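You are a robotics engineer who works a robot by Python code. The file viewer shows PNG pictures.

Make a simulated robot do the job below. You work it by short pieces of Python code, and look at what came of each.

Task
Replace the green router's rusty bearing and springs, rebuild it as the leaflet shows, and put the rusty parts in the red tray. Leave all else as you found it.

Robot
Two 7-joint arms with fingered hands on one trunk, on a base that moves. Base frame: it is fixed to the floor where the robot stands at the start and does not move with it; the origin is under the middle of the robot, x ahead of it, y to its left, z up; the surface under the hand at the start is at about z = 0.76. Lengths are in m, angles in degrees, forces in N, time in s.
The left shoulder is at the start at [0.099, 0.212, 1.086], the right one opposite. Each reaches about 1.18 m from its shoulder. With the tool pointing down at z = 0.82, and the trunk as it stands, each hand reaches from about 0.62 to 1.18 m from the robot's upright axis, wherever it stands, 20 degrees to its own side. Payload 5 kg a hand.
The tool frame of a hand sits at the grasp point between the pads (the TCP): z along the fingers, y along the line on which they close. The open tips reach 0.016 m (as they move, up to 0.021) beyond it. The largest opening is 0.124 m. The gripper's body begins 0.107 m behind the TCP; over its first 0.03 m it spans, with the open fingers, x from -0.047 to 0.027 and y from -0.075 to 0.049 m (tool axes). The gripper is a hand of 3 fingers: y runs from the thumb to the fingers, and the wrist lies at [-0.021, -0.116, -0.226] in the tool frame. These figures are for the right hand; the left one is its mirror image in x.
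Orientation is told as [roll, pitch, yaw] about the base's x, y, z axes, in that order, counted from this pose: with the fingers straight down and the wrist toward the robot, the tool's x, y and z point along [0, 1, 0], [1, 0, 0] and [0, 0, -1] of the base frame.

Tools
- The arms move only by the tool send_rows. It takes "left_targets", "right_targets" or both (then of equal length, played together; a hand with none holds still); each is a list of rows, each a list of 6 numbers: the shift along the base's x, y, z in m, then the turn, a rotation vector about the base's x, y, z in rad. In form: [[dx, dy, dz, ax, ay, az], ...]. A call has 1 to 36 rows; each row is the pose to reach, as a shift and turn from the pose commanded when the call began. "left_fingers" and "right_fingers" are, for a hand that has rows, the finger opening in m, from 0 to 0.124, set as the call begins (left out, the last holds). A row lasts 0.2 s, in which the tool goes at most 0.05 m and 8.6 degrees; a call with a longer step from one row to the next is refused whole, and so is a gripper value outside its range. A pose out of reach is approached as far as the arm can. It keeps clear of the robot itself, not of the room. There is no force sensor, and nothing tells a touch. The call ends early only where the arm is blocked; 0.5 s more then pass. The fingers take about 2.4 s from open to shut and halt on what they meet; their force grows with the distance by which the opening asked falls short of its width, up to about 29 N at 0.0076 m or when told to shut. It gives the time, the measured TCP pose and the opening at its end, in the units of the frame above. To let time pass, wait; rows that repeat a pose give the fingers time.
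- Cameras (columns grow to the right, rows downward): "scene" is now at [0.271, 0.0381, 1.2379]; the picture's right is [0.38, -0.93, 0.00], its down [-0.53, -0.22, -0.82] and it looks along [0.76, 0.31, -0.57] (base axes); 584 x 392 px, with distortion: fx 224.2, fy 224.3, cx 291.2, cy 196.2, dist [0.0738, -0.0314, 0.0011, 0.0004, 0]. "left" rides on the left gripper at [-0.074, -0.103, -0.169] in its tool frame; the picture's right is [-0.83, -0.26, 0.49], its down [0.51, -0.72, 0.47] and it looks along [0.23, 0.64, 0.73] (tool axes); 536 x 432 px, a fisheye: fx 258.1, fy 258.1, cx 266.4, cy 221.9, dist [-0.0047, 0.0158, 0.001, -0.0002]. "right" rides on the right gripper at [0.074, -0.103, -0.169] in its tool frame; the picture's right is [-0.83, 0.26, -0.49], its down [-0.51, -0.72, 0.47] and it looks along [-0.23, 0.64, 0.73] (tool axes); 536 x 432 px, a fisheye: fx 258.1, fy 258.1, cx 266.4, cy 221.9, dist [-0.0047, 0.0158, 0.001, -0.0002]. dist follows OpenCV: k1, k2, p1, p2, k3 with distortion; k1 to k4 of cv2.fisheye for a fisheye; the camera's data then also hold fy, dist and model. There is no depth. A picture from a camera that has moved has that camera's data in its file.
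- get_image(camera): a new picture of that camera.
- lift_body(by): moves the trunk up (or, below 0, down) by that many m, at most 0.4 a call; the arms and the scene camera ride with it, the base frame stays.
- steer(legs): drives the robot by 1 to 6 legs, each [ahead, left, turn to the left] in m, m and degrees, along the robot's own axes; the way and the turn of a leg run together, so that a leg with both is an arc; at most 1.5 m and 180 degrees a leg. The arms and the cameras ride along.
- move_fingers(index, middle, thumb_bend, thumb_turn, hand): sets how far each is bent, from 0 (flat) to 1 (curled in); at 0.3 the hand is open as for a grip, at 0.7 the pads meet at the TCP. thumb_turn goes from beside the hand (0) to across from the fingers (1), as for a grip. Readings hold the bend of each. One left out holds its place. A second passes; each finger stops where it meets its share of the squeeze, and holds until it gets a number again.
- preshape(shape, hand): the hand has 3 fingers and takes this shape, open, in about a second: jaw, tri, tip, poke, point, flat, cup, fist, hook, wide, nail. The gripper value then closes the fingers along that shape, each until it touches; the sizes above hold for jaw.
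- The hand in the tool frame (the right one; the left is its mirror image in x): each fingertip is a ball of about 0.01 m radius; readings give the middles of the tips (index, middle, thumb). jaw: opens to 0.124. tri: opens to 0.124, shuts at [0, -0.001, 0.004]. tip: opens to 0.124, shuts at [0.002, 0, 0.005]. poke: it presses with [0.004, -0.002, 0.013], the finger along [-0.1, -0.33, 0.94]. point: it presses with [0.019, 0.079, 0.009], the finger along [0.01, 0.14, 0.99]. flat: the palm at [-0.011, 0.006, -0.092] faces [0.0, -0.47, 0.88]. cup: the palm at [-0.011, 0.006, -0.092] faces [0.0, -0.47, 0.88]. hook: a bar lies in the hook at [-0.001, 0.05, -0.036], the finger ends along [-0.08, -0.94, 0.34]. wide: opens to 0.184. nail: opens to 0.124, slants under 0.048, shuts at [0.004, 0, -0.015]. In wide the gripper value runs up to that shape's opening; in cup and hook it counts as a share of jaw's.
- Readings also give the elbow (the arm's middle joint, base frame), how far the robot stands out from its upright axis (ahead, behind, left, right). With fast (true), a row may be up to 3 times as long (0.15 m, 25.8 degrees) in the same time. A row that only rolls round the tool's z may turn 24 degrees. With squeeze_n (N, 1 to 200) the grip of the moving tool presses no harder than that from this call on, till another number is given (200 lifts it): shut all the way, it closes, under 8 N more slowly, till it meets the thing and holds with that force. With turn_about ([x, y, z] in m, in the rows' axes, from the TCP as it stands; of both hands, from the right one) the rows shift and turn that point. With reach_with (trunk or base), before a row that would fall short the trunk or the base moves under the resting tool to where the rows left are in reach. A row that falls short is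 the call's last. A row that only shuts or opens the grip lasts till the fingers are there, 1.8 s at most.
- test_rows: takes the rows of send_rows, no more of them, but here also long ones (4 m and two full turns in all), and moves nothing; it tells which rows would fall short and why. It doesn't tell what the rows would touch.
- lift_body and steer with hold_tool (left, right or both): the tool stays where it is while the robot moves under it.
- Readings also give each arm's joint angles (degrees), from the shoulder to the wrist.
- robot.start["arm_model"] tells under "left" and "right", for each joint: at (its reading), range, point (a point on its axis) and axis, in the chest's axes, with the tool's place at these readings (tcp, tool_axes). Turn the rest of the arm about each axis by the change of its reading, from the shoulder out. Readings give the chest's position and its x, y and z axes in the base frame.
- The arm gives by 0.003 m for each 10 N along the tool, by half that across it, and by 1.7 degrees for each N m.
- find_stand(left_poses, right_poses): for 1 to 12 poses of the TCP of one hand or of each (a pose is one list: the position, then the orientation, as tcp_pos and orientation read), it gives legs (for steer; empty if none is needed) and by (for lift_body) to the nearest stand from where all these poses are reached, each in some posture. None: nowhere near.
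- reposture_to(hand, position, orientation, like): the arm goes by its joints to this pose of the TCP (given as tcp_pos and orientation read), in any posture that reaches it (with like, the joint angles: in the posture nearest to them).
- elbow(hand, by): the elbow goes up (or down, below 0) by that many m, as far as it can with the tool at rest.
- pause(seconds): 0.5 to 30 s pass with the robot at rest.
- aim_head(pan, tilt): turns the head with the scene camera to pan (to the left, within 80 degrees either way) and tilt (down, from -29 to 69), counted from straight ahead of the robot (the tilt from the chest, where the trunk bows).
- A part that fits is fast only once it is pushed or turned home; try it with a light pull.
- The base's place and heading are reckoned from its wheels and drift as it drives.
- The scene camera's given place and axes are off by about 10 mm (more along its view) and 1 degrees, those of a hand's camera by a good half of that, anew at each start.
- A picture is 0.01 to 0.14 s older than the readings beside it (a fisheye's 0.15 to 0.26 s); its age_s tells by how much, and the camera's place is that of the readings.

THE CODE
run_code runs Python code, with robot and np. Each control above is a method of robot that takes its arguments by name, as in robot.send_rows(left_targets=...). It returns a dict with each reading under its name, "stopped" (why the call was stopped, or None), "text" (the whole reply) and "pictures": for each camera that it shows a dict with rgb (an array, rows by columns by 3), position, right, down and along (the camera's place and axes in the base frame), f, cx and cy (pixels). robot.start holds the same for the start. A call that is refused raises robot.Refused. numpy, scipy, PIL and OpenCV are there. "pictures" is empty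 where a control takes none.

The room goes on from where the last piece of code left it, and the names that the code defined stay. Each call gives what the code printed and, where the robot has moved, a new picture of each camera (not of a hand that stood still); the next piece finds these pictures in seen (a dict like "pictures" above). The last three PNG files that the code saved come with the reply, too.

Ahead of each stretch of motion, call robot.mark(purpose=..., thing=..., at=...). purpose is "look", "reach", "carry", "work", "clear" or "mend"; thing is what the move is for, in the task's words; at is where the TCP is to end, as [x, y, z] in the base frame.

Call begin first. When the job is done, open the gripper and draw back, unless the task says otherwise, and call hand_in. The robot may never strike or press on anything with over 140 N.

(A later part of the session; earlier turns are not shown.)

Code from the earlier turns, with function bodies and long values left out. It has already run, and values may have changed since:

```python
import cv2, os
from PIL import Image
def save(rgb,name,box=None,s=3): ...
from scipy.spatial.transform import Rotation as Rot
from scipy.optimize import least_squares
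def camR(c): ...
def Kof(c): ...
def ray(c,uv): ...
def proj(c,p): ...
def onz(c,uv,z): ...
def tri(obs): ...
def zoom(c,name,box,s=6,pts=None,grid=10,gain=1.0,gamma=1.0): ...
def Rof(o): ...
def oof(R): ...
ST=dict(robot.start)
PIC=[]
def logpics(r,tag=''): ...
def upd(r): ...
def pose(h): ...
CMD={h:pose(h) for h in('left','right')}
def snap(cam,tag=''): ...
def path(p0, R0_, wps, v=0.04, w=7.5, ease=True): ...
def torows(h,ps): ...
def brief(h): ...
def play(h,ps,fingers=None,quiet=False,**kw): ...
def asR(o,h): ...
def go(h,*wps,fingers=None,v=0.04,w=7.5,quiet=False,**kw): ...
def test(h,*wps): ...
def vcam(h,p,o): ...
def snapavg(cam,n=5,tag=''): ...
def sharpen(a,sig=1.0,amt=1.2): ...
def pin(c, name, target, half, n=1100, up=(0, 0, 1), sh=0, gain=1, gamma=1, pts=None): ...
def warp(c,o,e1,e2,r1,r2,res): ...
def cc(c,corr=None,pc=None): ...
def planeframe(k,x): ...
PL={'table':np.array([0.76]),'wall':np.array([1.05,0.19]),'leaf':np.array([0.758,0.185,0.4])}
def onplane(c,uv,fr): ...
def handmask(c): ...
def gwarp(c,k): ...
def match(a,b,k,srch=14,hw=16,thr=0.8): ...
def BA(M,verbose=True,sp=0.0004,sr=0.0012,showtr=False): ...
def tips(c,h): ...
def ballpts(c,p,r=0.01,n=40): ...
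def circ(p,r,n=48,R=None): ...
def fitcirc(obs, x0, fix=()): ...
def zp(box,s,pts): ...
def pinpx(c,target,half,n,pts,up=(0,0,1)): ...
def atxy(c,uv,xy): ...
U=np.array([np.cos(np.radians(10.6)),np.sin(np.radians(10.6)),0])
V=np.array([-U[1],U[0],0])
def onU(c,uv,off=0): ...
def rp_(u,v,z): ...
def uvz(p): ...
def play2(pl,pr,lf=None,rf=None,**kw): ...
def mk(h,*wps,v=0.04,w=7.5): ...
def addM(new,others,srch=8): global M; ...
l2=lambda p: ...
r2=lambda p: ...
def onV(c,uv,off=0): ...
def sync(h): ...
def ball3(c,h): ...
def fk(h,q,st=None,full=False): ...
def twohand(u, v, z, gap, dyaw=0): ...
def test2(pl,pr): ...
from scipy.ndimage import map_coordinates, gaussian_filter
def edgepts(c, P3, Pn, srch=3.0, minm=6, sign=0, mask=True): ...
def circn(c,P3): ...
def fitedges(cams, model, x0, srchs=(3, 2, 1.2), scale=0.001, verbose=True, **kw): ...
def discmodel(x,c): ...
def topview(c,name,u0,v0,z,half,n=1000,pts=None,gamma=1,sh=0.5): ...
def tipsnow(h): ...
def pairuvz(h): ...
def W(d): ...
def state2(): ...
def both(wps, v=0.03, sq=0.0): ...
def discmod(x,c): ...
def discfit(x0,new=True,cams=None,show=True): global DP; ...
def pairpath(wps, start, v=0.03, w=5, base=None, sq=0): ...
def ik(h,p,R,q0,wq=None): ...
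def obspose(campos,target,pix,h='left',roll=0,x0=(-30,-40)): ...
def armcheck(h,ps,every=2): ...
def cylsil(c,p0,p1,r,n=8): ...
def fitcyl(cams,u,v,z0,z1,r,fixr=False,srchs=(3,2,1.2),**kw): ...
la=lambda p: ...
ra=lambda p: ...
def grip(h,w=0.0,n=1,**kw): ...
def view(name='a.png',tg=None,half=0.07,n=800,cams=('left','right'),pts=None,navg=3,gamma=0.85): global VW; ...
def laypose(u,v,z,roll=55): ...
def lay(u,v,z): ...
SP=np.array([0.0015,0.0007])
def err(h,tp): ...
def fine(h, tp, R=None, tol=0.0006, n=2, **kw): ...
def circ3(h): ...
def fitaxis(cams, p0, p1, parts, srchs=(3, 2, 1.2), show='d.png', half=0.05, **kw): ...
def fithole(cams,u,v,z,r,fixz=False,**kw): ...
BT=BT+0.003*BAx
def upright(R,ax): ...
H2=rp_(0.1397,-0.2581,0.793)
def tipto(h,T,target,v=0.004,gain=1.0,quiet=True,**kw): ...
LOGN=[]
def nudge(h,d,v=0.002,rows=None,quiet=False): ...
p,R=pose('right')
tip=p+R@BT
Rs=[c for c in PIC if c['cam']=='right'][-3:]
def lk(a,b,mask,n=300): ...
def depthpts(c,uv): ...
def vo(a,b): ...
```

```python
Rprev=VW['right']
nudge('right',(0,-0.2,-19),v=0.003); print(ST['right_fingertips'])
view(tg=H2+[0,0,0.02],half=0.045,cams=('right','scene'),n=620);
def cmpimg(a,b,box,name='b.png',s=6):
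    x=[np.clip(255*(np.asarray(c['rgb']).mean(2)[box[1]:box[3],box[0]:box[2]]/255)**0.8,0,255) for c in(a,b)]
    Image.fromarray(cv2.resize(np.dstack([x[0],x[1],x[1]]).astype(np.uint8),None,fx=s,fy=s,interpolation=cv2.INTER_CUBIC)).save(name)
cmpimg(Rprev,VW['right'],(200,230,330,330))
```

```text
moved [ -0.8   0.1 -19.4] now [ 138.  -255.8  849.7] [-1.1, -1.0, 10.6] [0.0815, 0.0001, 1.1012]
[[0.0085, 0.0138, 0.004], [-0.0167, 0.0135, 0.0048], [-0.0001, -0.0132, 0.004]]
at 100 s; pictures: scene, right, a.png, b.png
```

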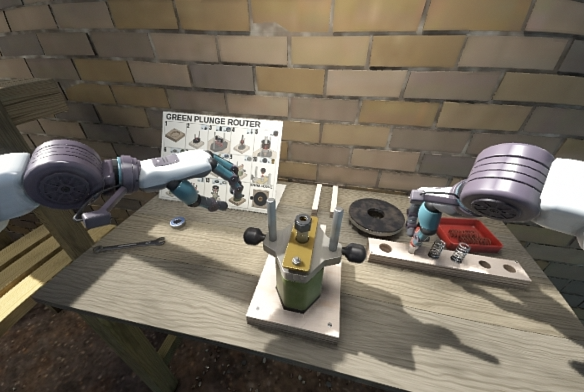

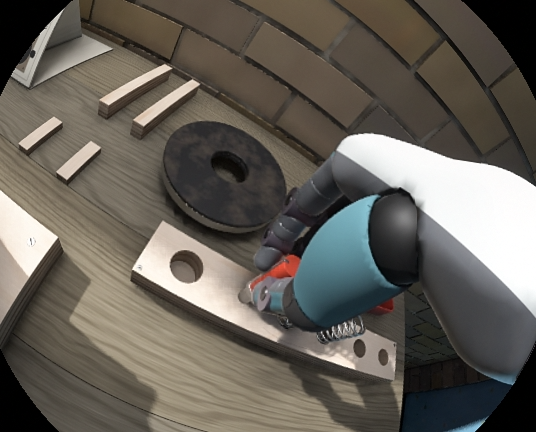

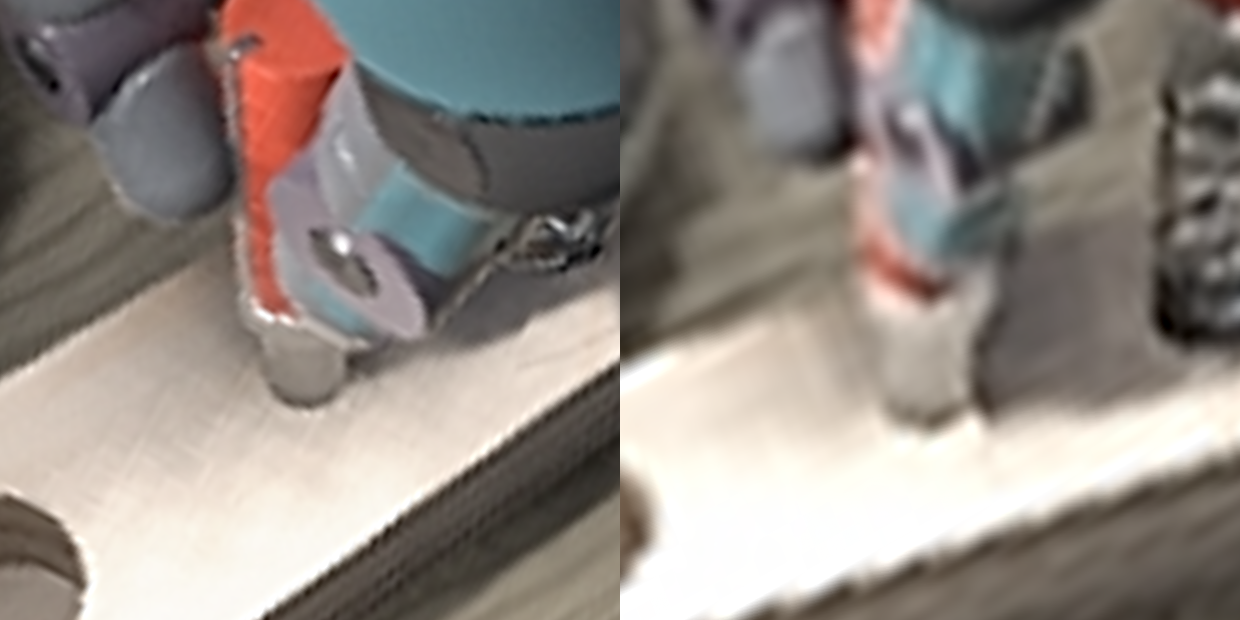

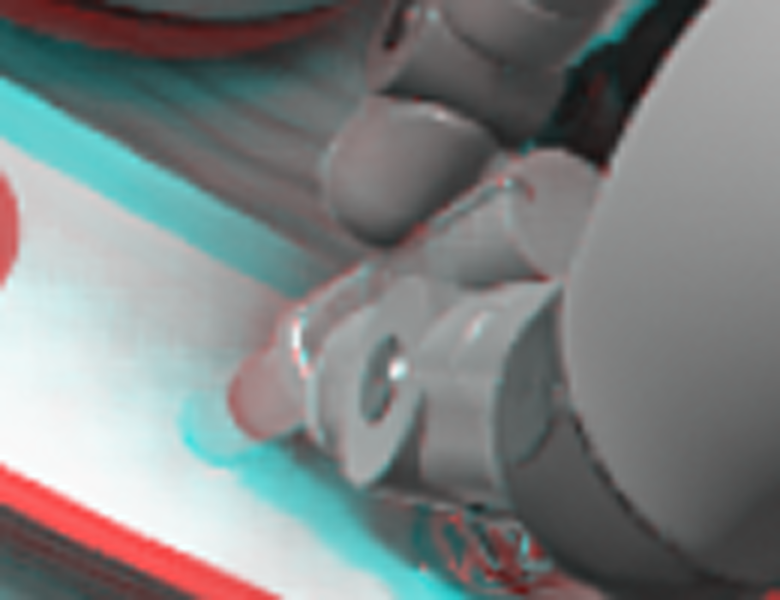

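```python
nudge('right',(0,0,-5),v=0.003); CBIT=CMD['right']; print('bit left at',uvz(CBIT[0]))
robot.mark(purpose='clear',thing='bit',at=(CMD['right'][0]+[0,0,0.07]).tolist())
grip('right',0.034)
Sb=snapavg('scene',3); Rb_=snapavg('right',3)
OFF=np.array([0.0003,0.0003,-0.0002])
tp=rp_(SP[0],SP[1],1.035)
robot.mark(purpose='reach',thing='collet nut',at=rp_(SP[0],SP[1],0.965).tolist())
go('right',(CMD['right'][0]+[0,0,0.06],None),(rp_(0.09,-0.17,1.03),[0,0,0]),(rp_(0.02,-0.04,1.05),[0,0,-25]),(tp,[0,0,-35]),fingers=0.048)
view(tg=rp_(0,0,0.96),half=0.05,cams=('left','right','scene'),n=620);
Image.fromarray(np.hstack([pin(cc(c),None,H2+[0,0,0.03],0.05,600,sh=0.6) for c in(Rb_,Sb,VW['scene'])])).save('b.png')
```

```text
moved [ 0.7  0.8 -4.9] now [ 138.7 -255.   844.8] [-1.1, -1.0, 10.6] [0.0815, -0.0, 1.1012]
bit left at [ 0.1387 -0.2565  0.8455]
right [0.7413, -0.0837, 0.8442] [-1.2, -1.1, 10.6] w 0.0332 q [128.5, 46.0, -95.7, 118.2, 53.8, -70.3, 69.0] elb [0.4569, -0.5282, 1.102] t 102.7  
[[0.008, 0.0273, 0.0051], [-0.0156, 0.0265, 0.0055], [-0.0005, -0.0274, 0.0036]] give [ 0.7  2.4 -1.3]
right [0.5581, 0.143, 1.0346] [0.1, -0.3, -35.2] w 0.0444 q [155.6, 7.7, -92.7, 113.8, 92.3, -107.6, 136.3] elb [0.5178, -0.2424, 1.3192] t 105.6
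at 106 s; pictures: scene, right, a.png, b.png
```

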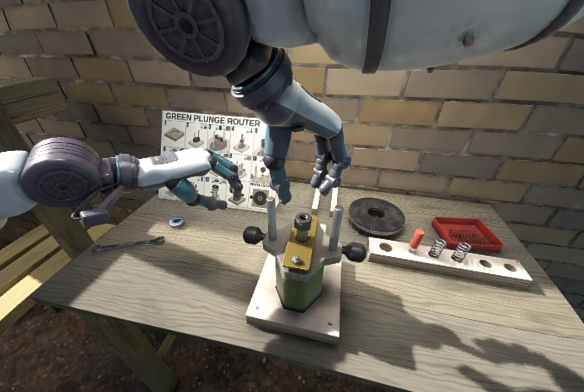

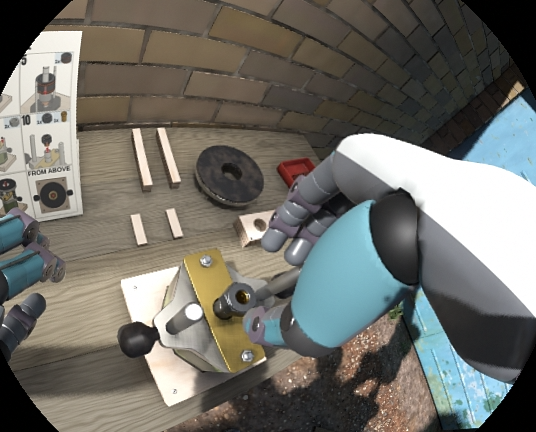

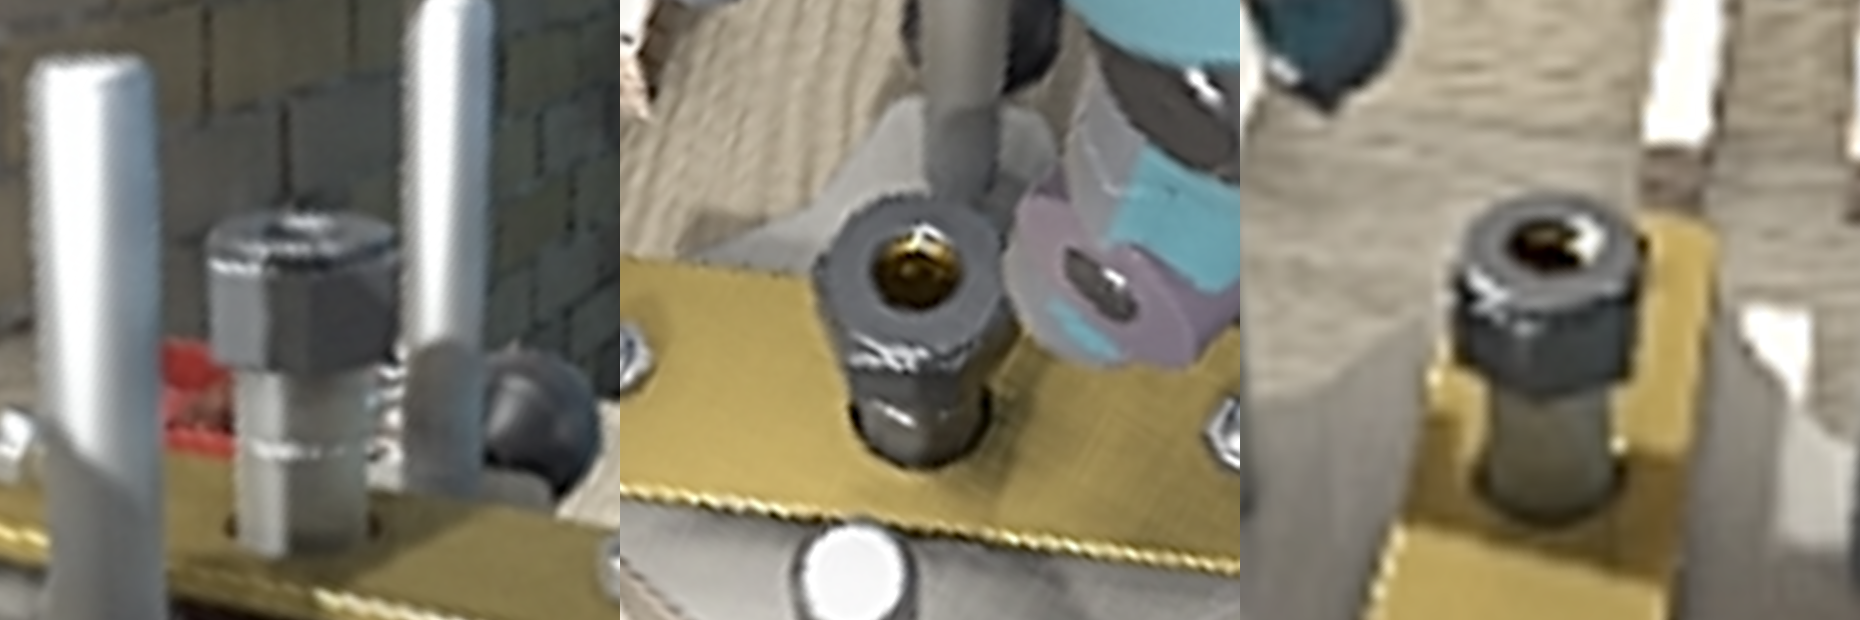

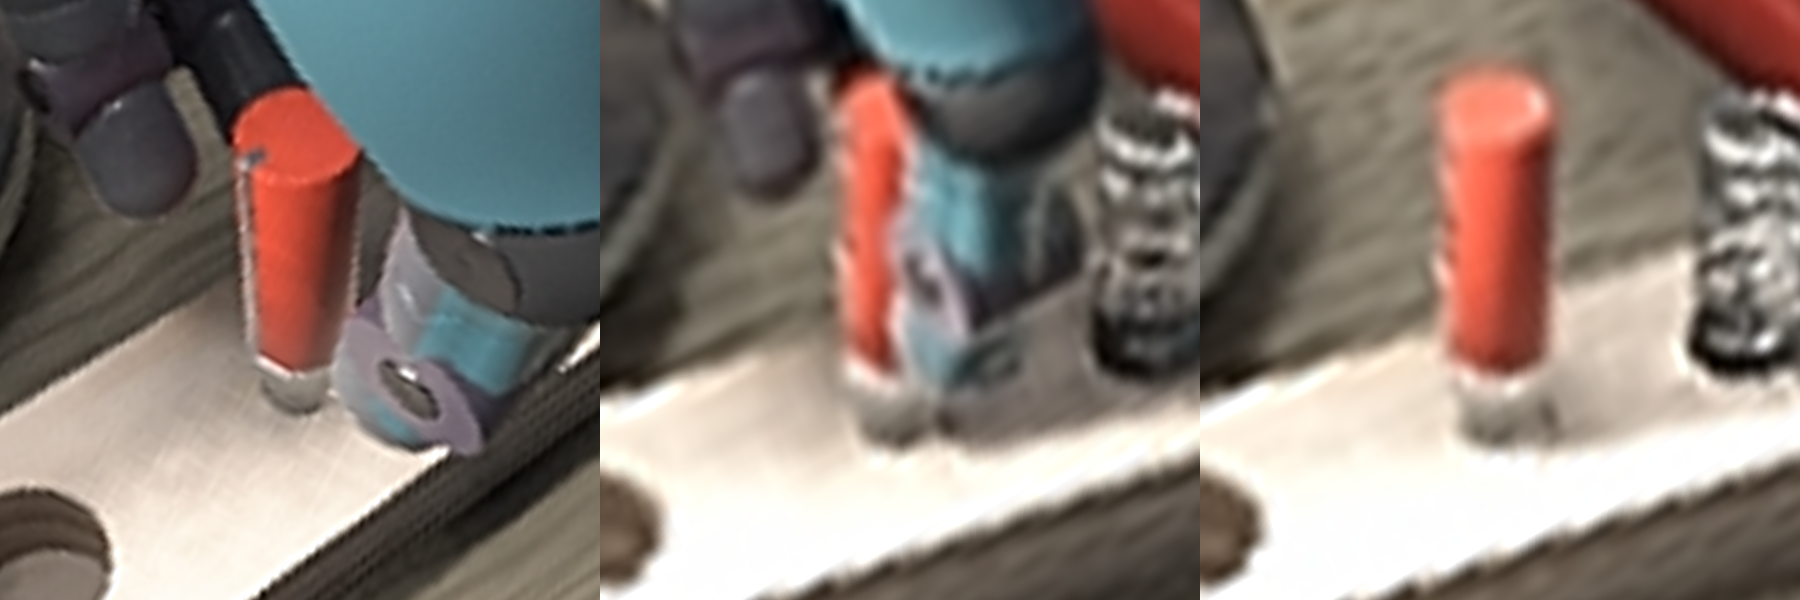

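```python
cams=list(VW.values())
print(fitcyl([cams[0],cams[2]],0.0015,0.0007,0.925,0.944,0.011)*1000)
print(fithole([cams[1]],0.0015,0.0007,0.970,0.007,True,srchs=(2,1.5),mask=False)*1000)
topview(cc(cams[1]),'b.png',0.0,0.0,0.968,0.025,500)
def axpose(c,z,yawrel,off=(-0.002,0,0),tilt=None):
    R=Rof([0,0,10.6+yawrel]); R=R if tilt is None else R@tilt
    return rp_(c[0],c[1],z)-R@np.array(off),R
go('right',axpose(SP,1.0,-32),axpose(SP,0.965,-30),v=0.025,fingers=0.044)
grip('right',0,squeeze_n=25); print(circ3('right'))
view(tg=rp_(0,0,0.97),half=0.07);
```

```text
n 29 med 0.12
[ 1.3617  0.5405 10.8018]
n 20 med 0.21
[2.5066 0.5387 5.7357]
right [0.5606, 0.1434, 0.965] [-0.2, -0.1, -19.1] w 0.043 q [150.9, 10.2, -96.5, 120.7, 80.7, -99.0, 127.0] elb [0.5338, -0.2616, 1.2828] t 107.3  
right [0.5605, 0.1435, 0.9647] [-0.2, -0.1, -19.1] w 0.0235 q [150.9, 10.2, -96.6, 120.7, 80.7, -99.0, 127.1] elb [0.5338, -0.2611, 1.2801] t 108.6  
[[0.0077, 0.0212, 0.0044], [-0.016, 0.0203, 0.0053], [0.0, -0.0232, 0.0027]] give [ 1.5  0.1 -0.3]
(array([-3.3716,  0.2524]), np.float64(23.7), array([  2.54  ,  -0.7648, 960.5789]))
at 109 s; pictures: scene, right, b.png, a.png
```

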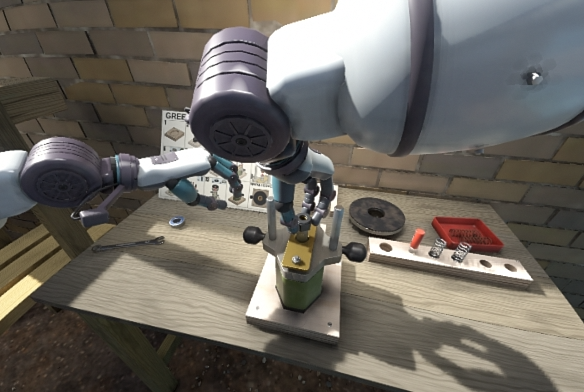

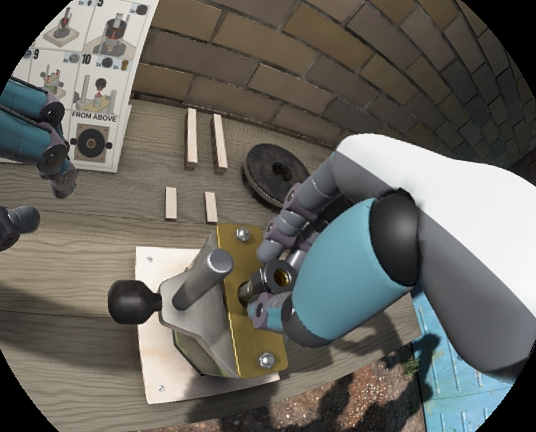

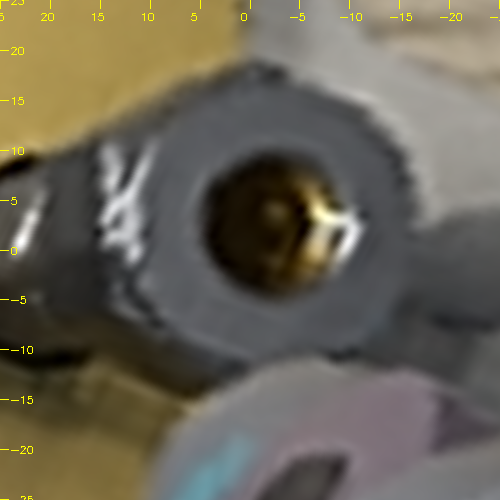

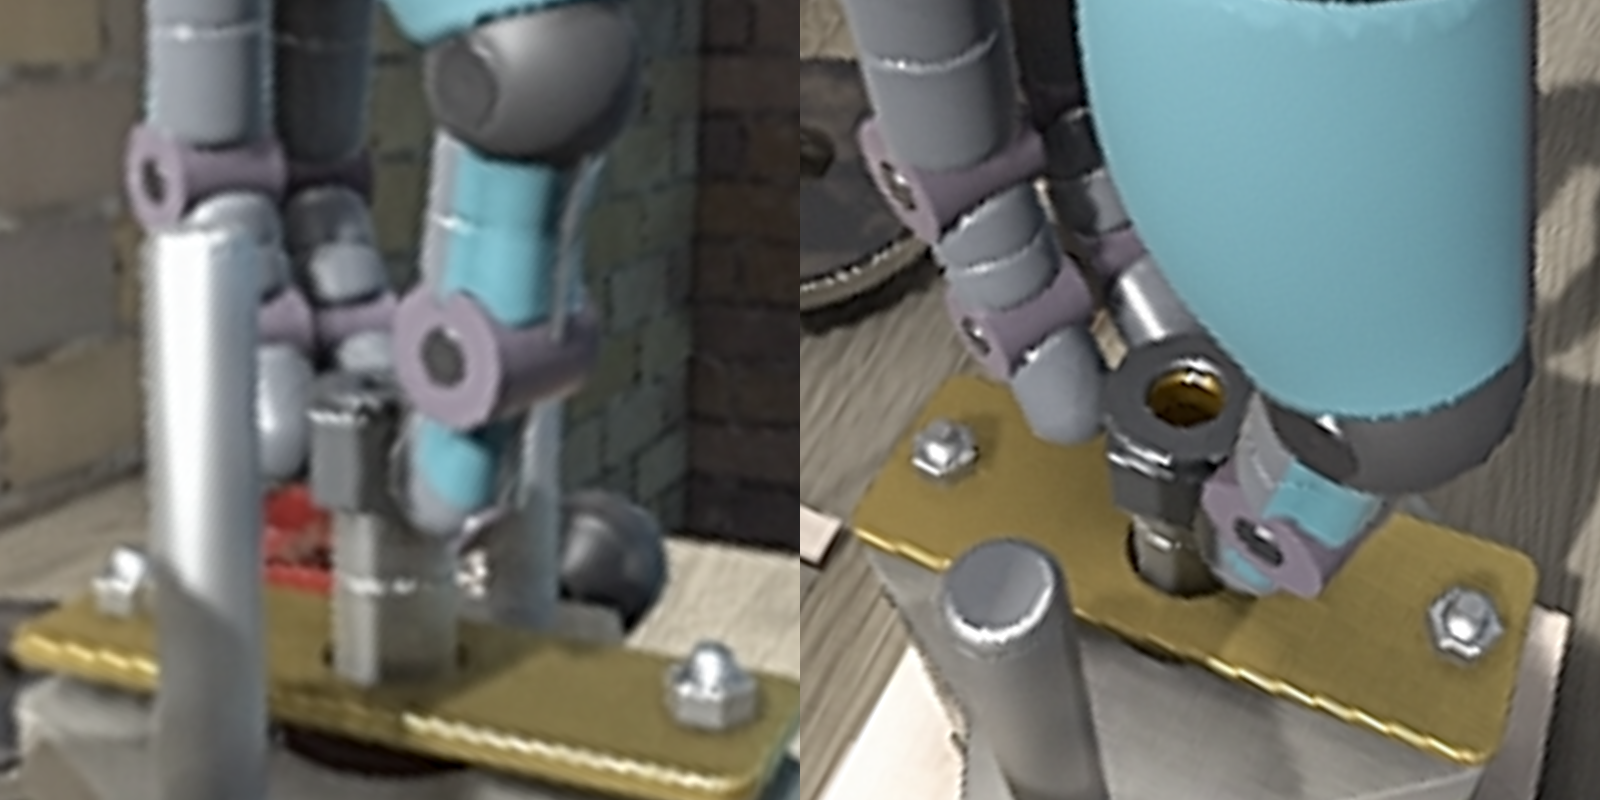

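```python
def turn(h,axis_pt,deg,dz=0,step=7.5,**kw):
    p,R=CMD[h]; n=max(1,int(np.ceil(abs(deg)/step))); ps=[]
    for i in range(1,n+1):
        Q=Rot.from_euler('z',deg*i/n,degrees=True).as_matrix(); ps.append((axis_pt+Q@(p-axis_pt)+[0,0,dz*i/n],Q@R))
    return play(h,ps,**kw)
V0=VW
robot.mark(purpose='work',thing='collet nut',at=CMD['right'][0].tolist())
turn('right',rp_(*SP,0.96),45,0.0015); print(circ3('right'))
view(tg=rp_(0,0,0.97),half=0.07); cmpimg(V0['left'],VW['left'],(350,90,500,260))
```

```text
right [0.5596, 0.1435, 0.9652] [0.2, -0.3, 25.6] w 0.022 q [147.0, 22.4, -94.7, 127.3, 70.0, -75.1, 85.2] elb [0.5243, -0.3651, 1.2459] t 110.8  
(array([-3.1678, -0.0284]), np.float64(23.4), array([  3.9184,  -0.5757, 960.7555]))
at 111 s; pictures: scene, right, a.png, b.png
```

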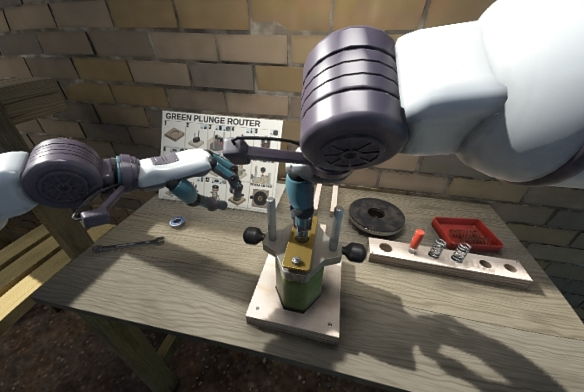

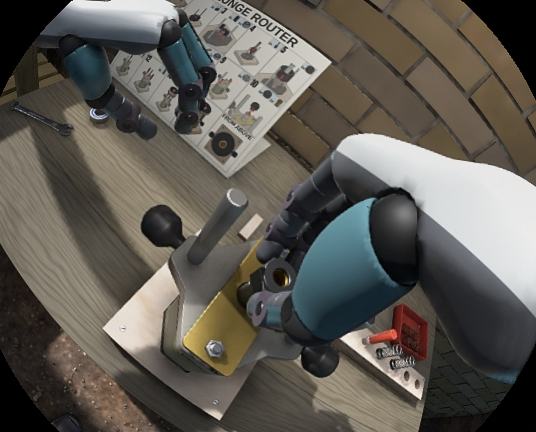

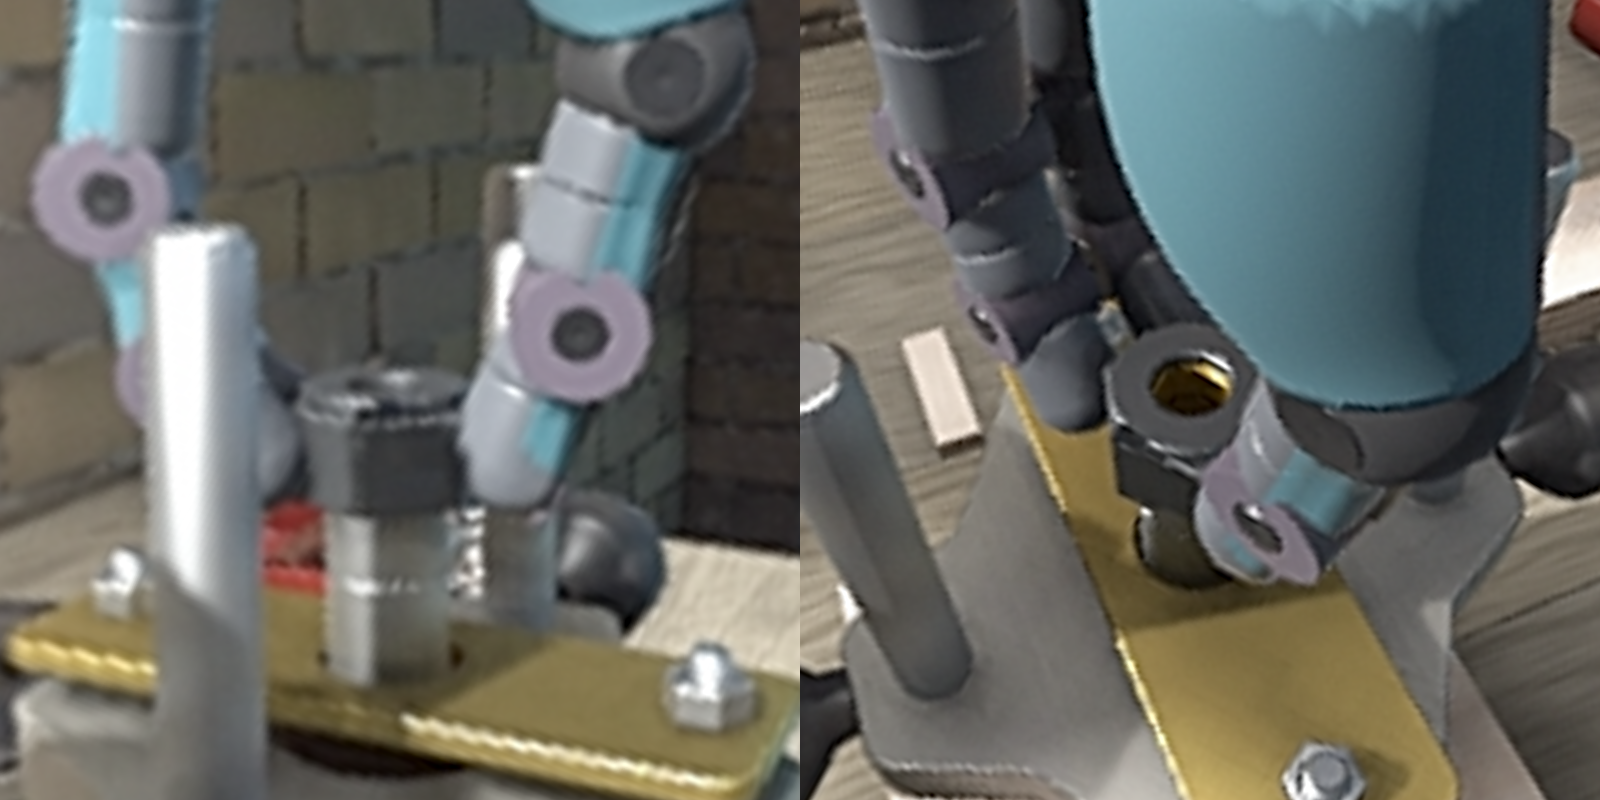

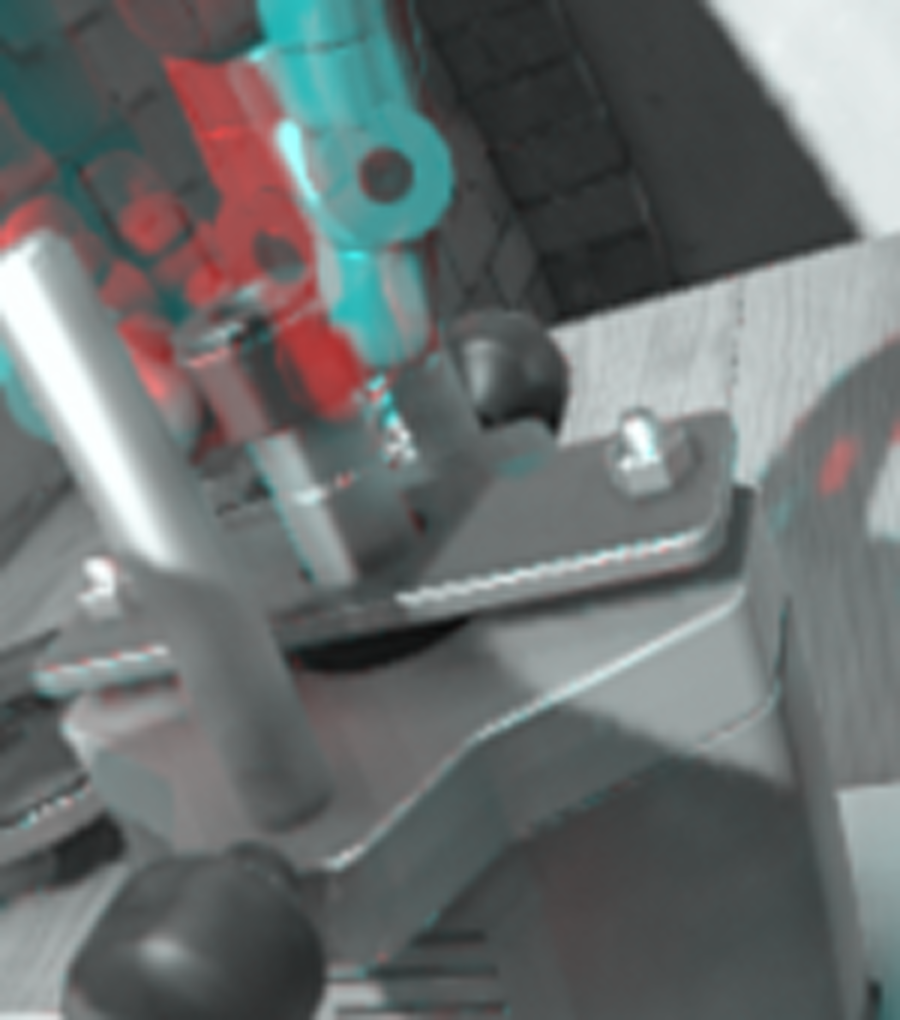

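```python
V1=VW
nudge('right',(-0.5,0,6),v=0.0015); print(circ3('right'))
view(tg=rp_(0,0,0.97),half=0.07); cmpimg(V1['left'],VW['left'],(350,90,500,260))
```

```text
moved [-2.4  0.9  3.1] now [  0.7   3.3 968.3] [0.1, -0.3, 25.6] [0.0837, -0.0001, 1.0992]
(array([-3.1678, -0.0284]), np.float64(23.4), array([  1.5366,   0.2699, 963.8611]))
at 112 s; pictures: scene, right, a.png, b.png
```

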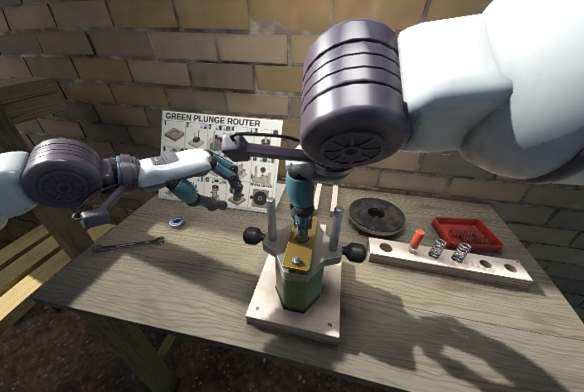

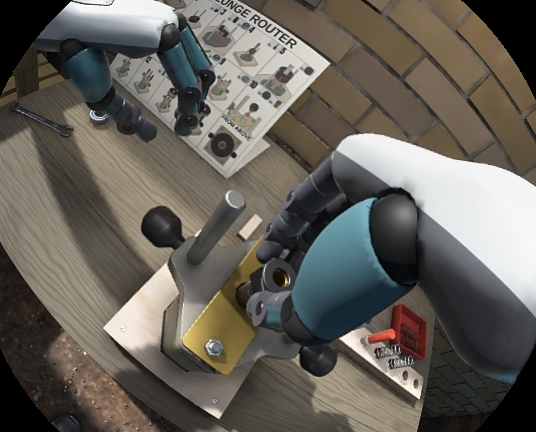

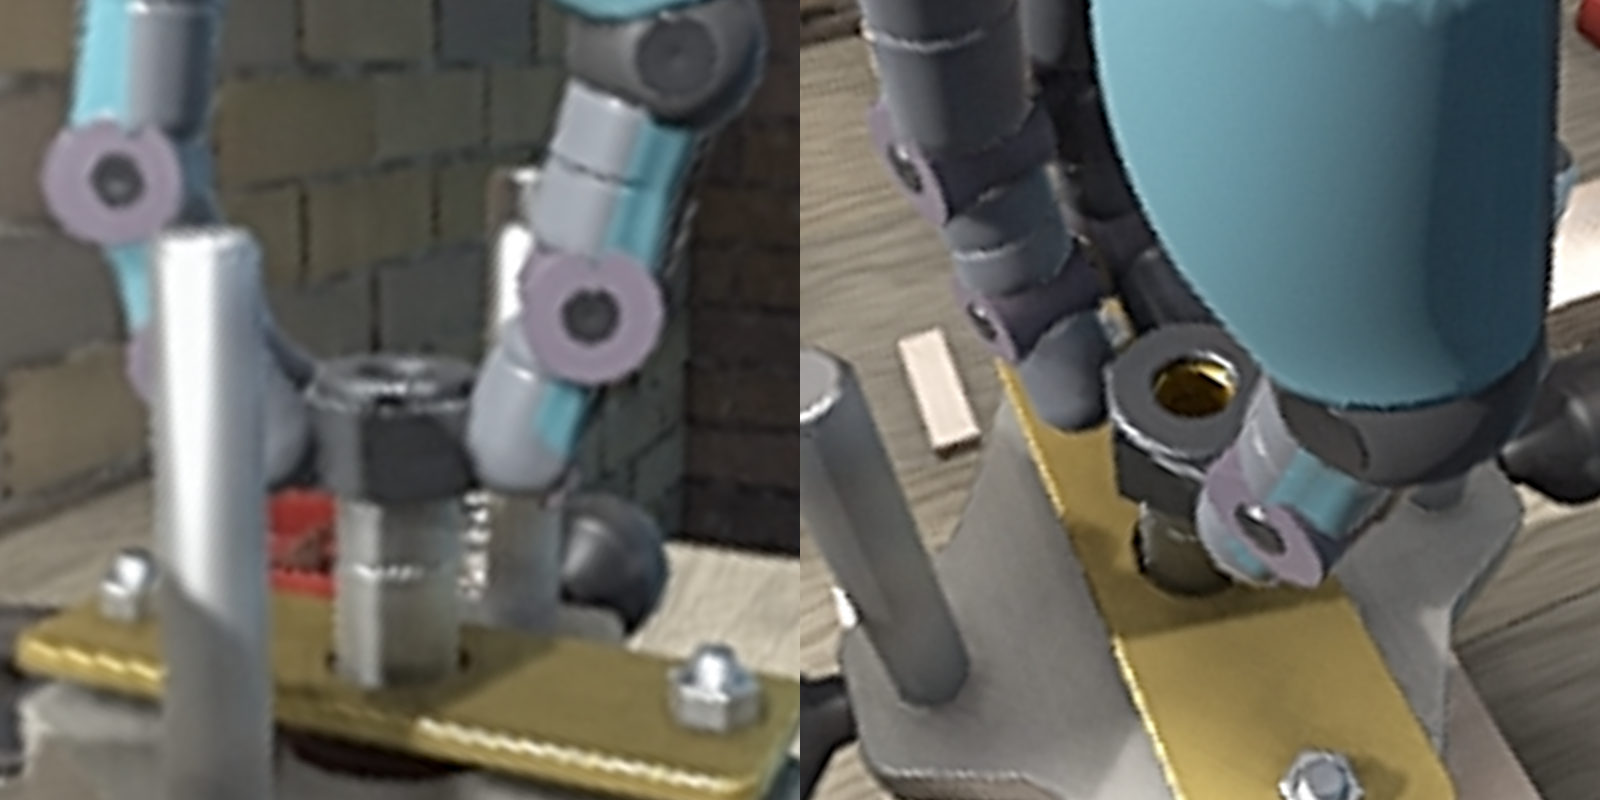

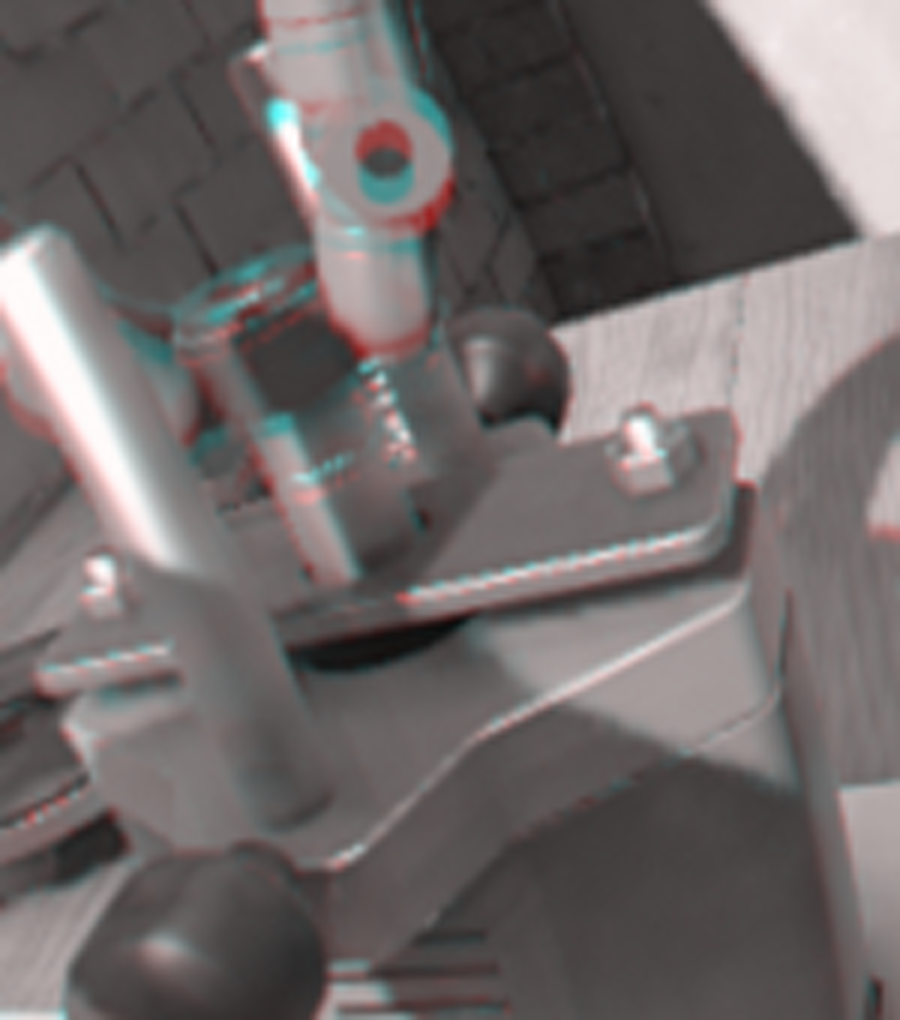

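```python
V2=VW
nudge('right',(0.5,0,4),v=0.001); print(circ3('right'))
view(tg=rp_(0,0,0.97),half=0.07); cmpimg(V2['left'],VW['left'],(350,90,520,320),s=5)
```

```text
moved [0.7 0.2 0.9] now [  1.5   3.5 969.2] [0.2, -0.2, 25.6] [0.0837, 0.0003, 1.0985]
(array([-3.1669, -0.2526]), np.float64(23.6), array([  2.0535,   0.3841, 964.8215]))
at 113 s; pictures: scene, a.png, b.png
```

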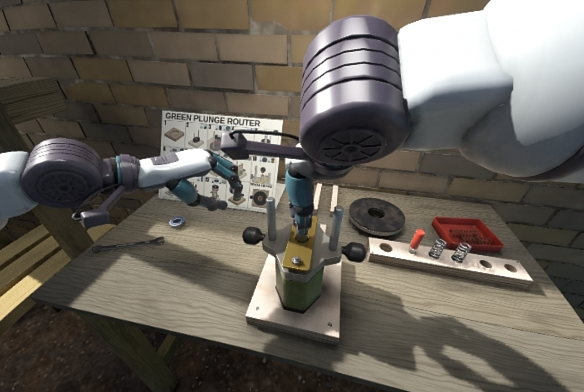

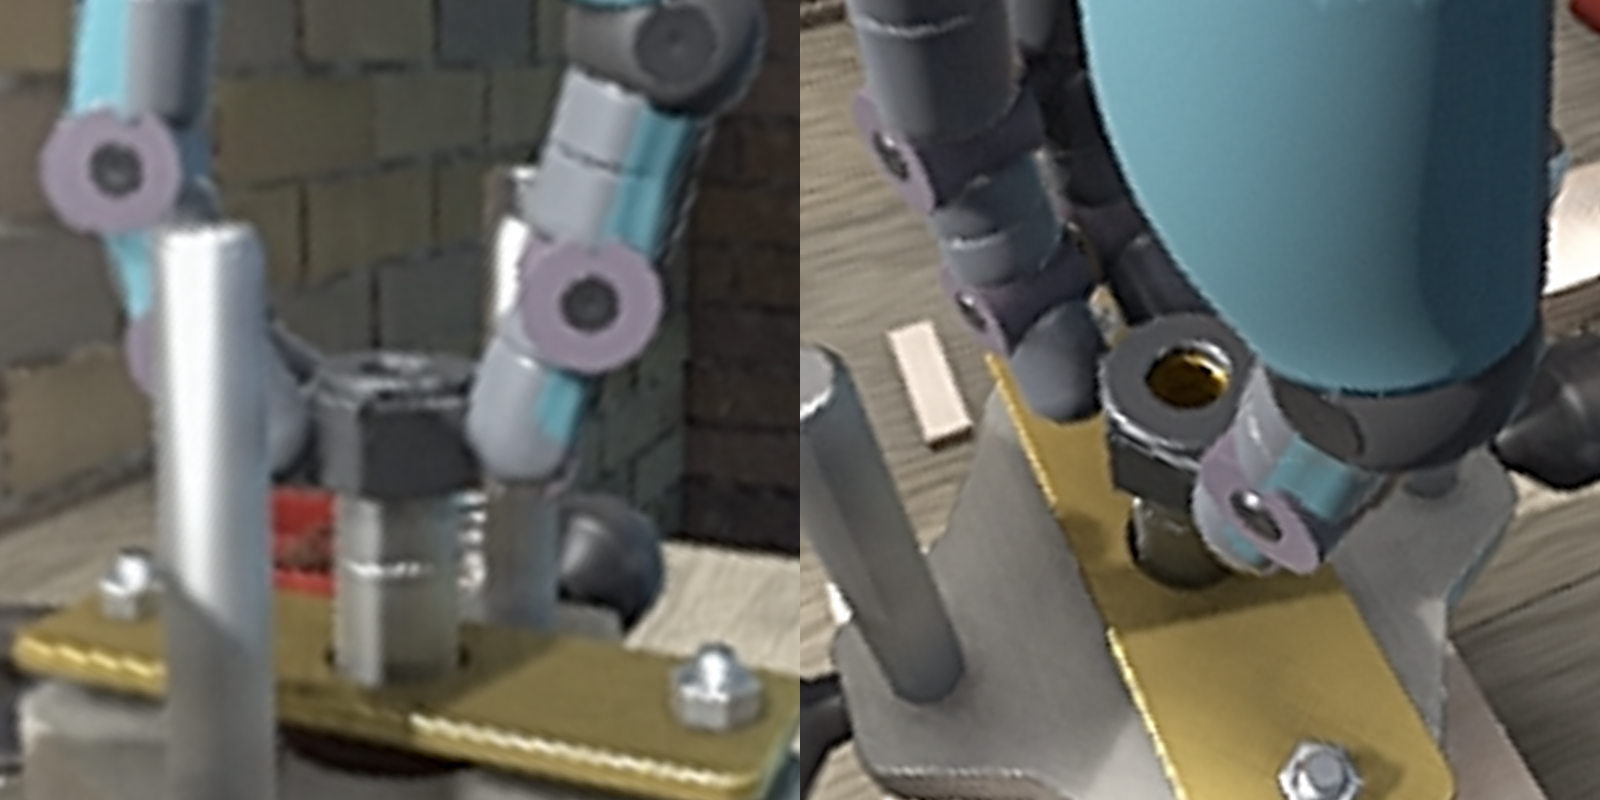

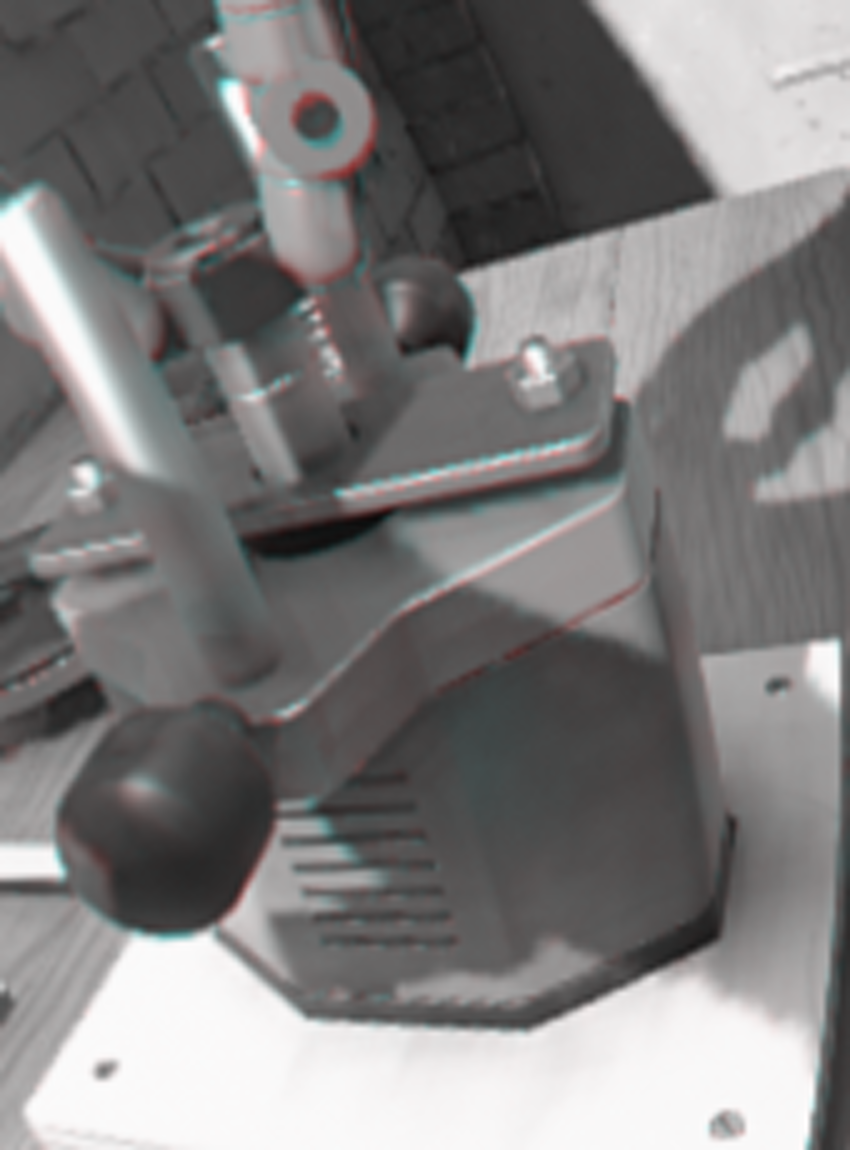

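```python
def profile(c,u,v,z0,z1,off=(-0.005,0.005),r=0.011):
    c=cc(c); a=rp_(u,v,0); e=c['position']-a; e[2]=0; e/=np.linalg.norm(e); s=np.cross([0,0,1],e); zs=np.arange(z0,z1,0.0001)
    g=np.asarray(c['rgb']).astype(float).mean(2); out=0
    for o in np.linspace(*off,9):
        uv=proj(c,a+s*o+e*np.sqrt(r*r-o*o)+zs[:,None]*[0,0,1]); out=out+map_coordinates(g,[uv[:,1],uv[:,0]],order=3)/9
    return zs,out
def nutgap(c):
    zs,g=profile(c,*SP,0.925,0.985); k=(zs>0.930)&(zs<0.941); zl=zs[k][np.argmax((g-gaussian_filter(g,20))[k])]
    d=np.gradient(gaussian_filter(g,3)); k=(zs>0.943)&(zs<0.968); zb=zs[k][np.argmin(d[k])]
    return round(zl*1000,1),round(zb*1000,1),round((zb-zl)*1000,1)
for D in(V0,V1,V2,VW): print(nutgap(D['left']))
robot.mark(purpose='work',thing='collet nut',at=axpose(SP,0.9655,50)[0].tolist())
nudge('right',(0,0,-10),v=0.004)
turn('right',rp_(*SP,0.96),35,0.0); print(circ3('right'))
view(tg=rp_(0,0,0.97),half=0.07); print(nutgap(VW['left']))
```

```text
(np.float64(939.2), np.float64(952.1), np.float64(12.9))
(np.float64(938.9), np.float64(951.4), np.float64(12.5))
(np.float64(941.0), np.float64(943.1), np.float64(2.1))
(np.float64(941.0), np.float64(943.2), np.float64(2.2))
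moved [ 0.6  1.1 -2.8] now [  2.1   4.6 966.4] [0.2, -0.4, 25.6] [0.0821, 0.0005, 1.0987]
right [0.5586, 0.1443, 0.9656] [-0.2, -0.2, 61.1] w 0.021 q [142.1, 28.8, -91.7, 124.0, 81.2, -57.3, 41.0] elb [0.5185, -0.4109, 1.2018] t 116.2  
(array([-3.8201, -0.1207]), np.float64(23.8), array([  5.1638,   0.9198, 961.2796]))
(np.float64(938.1), np.float64(968.0), np.float64(29.9))
at 116 s; pictures: scene, right, a.png
```

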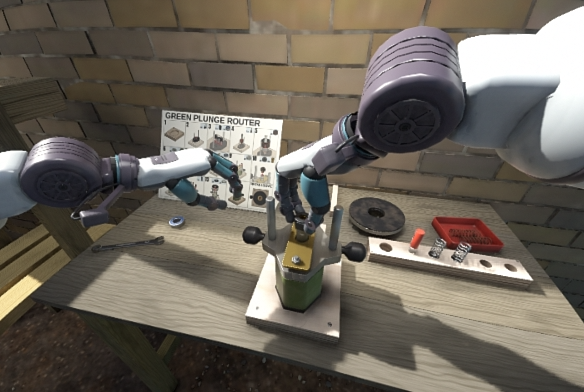

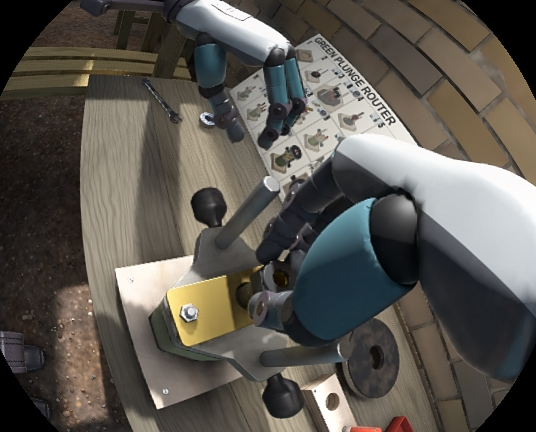

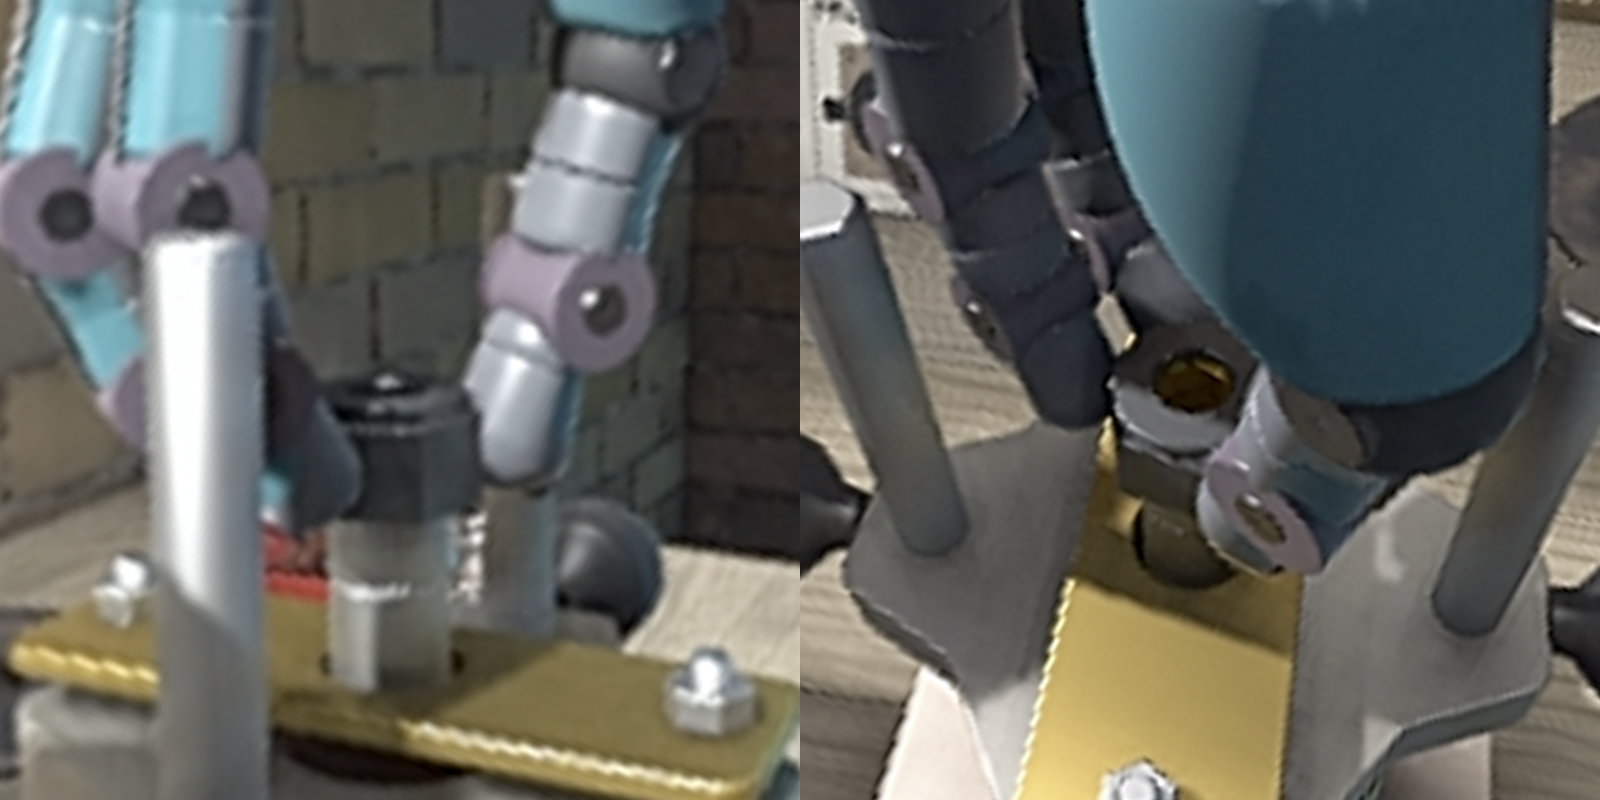

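```python
def arc(c,z0,z1,y0,y1,off,step=12):
    n=max(1,int(np.ceil(abs(y1-y0)/step))); return [axpose(c,z0+(z1-z0)*i/n,y0+(y1-y0)*i/n,off) for i in range(1,n+1)]
def stroke(c,z,ynow,y0,y1,off=(-0.003,0,0),wopen=0.037,sq=20,dz=0.0,step=8.5):
    play('right',[CMD['right']]+arc(c,z,z,ynow,y0,off,step),fingers=wopen,quiet=True)
    play('right',[CMD['right']]+arc(c,z,z+dz,y0,y1,off,step),fingers=0,squeeze_n=sq)
    print(circ3('right'))
SPc=np.array([0.0007,0.0007])
stroke(SPc,0.9655,50,-40,50,dz=0.001)
a=snapavg('left',6)
stroke(SPc,0.966,50,-40,30,dz=0.001)
view(tg=rp_(0,0,0.97),half=0.07,navg=6)
Image.fromarray(np.hstack([pin(cc(c),None,rp_(*SP,0.945),0.022,450,sh=0.8,gamma=0.8) for c in(V0['left'],V1['left'],a,VW['left'])])).save('b.png')
```

```text
right [0.5545, 0.1442, 0.967] [0.0, -0.4, 60.8] w 0.0223 q [142.6, 28.9, -91.8, 124.4, 81.4, -57.1, 41.7] elb [0.5189, -0.4115, 1.2085] t 123.2  
(array([-5.2555,  0.2637]), np.float64(22.8), array([  2.4491,   0.9583, 962.7019]))
right [0.556, 0.1438, 0.9693] [0.0, -0.3, 40.7] w 0.026 q [145.6, 25.9, -93.0, 126.8, 72.8, -66.7, 67.9] elb [0.5229, -0.3902, 1.226] t 130.0  
(array([-3.6133,  0.6313]), np.float64(24.0), array([  1.9991,   0.6279, 965.6034]))
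at 130 s; pictures: scene, right, a.png, b.png
```

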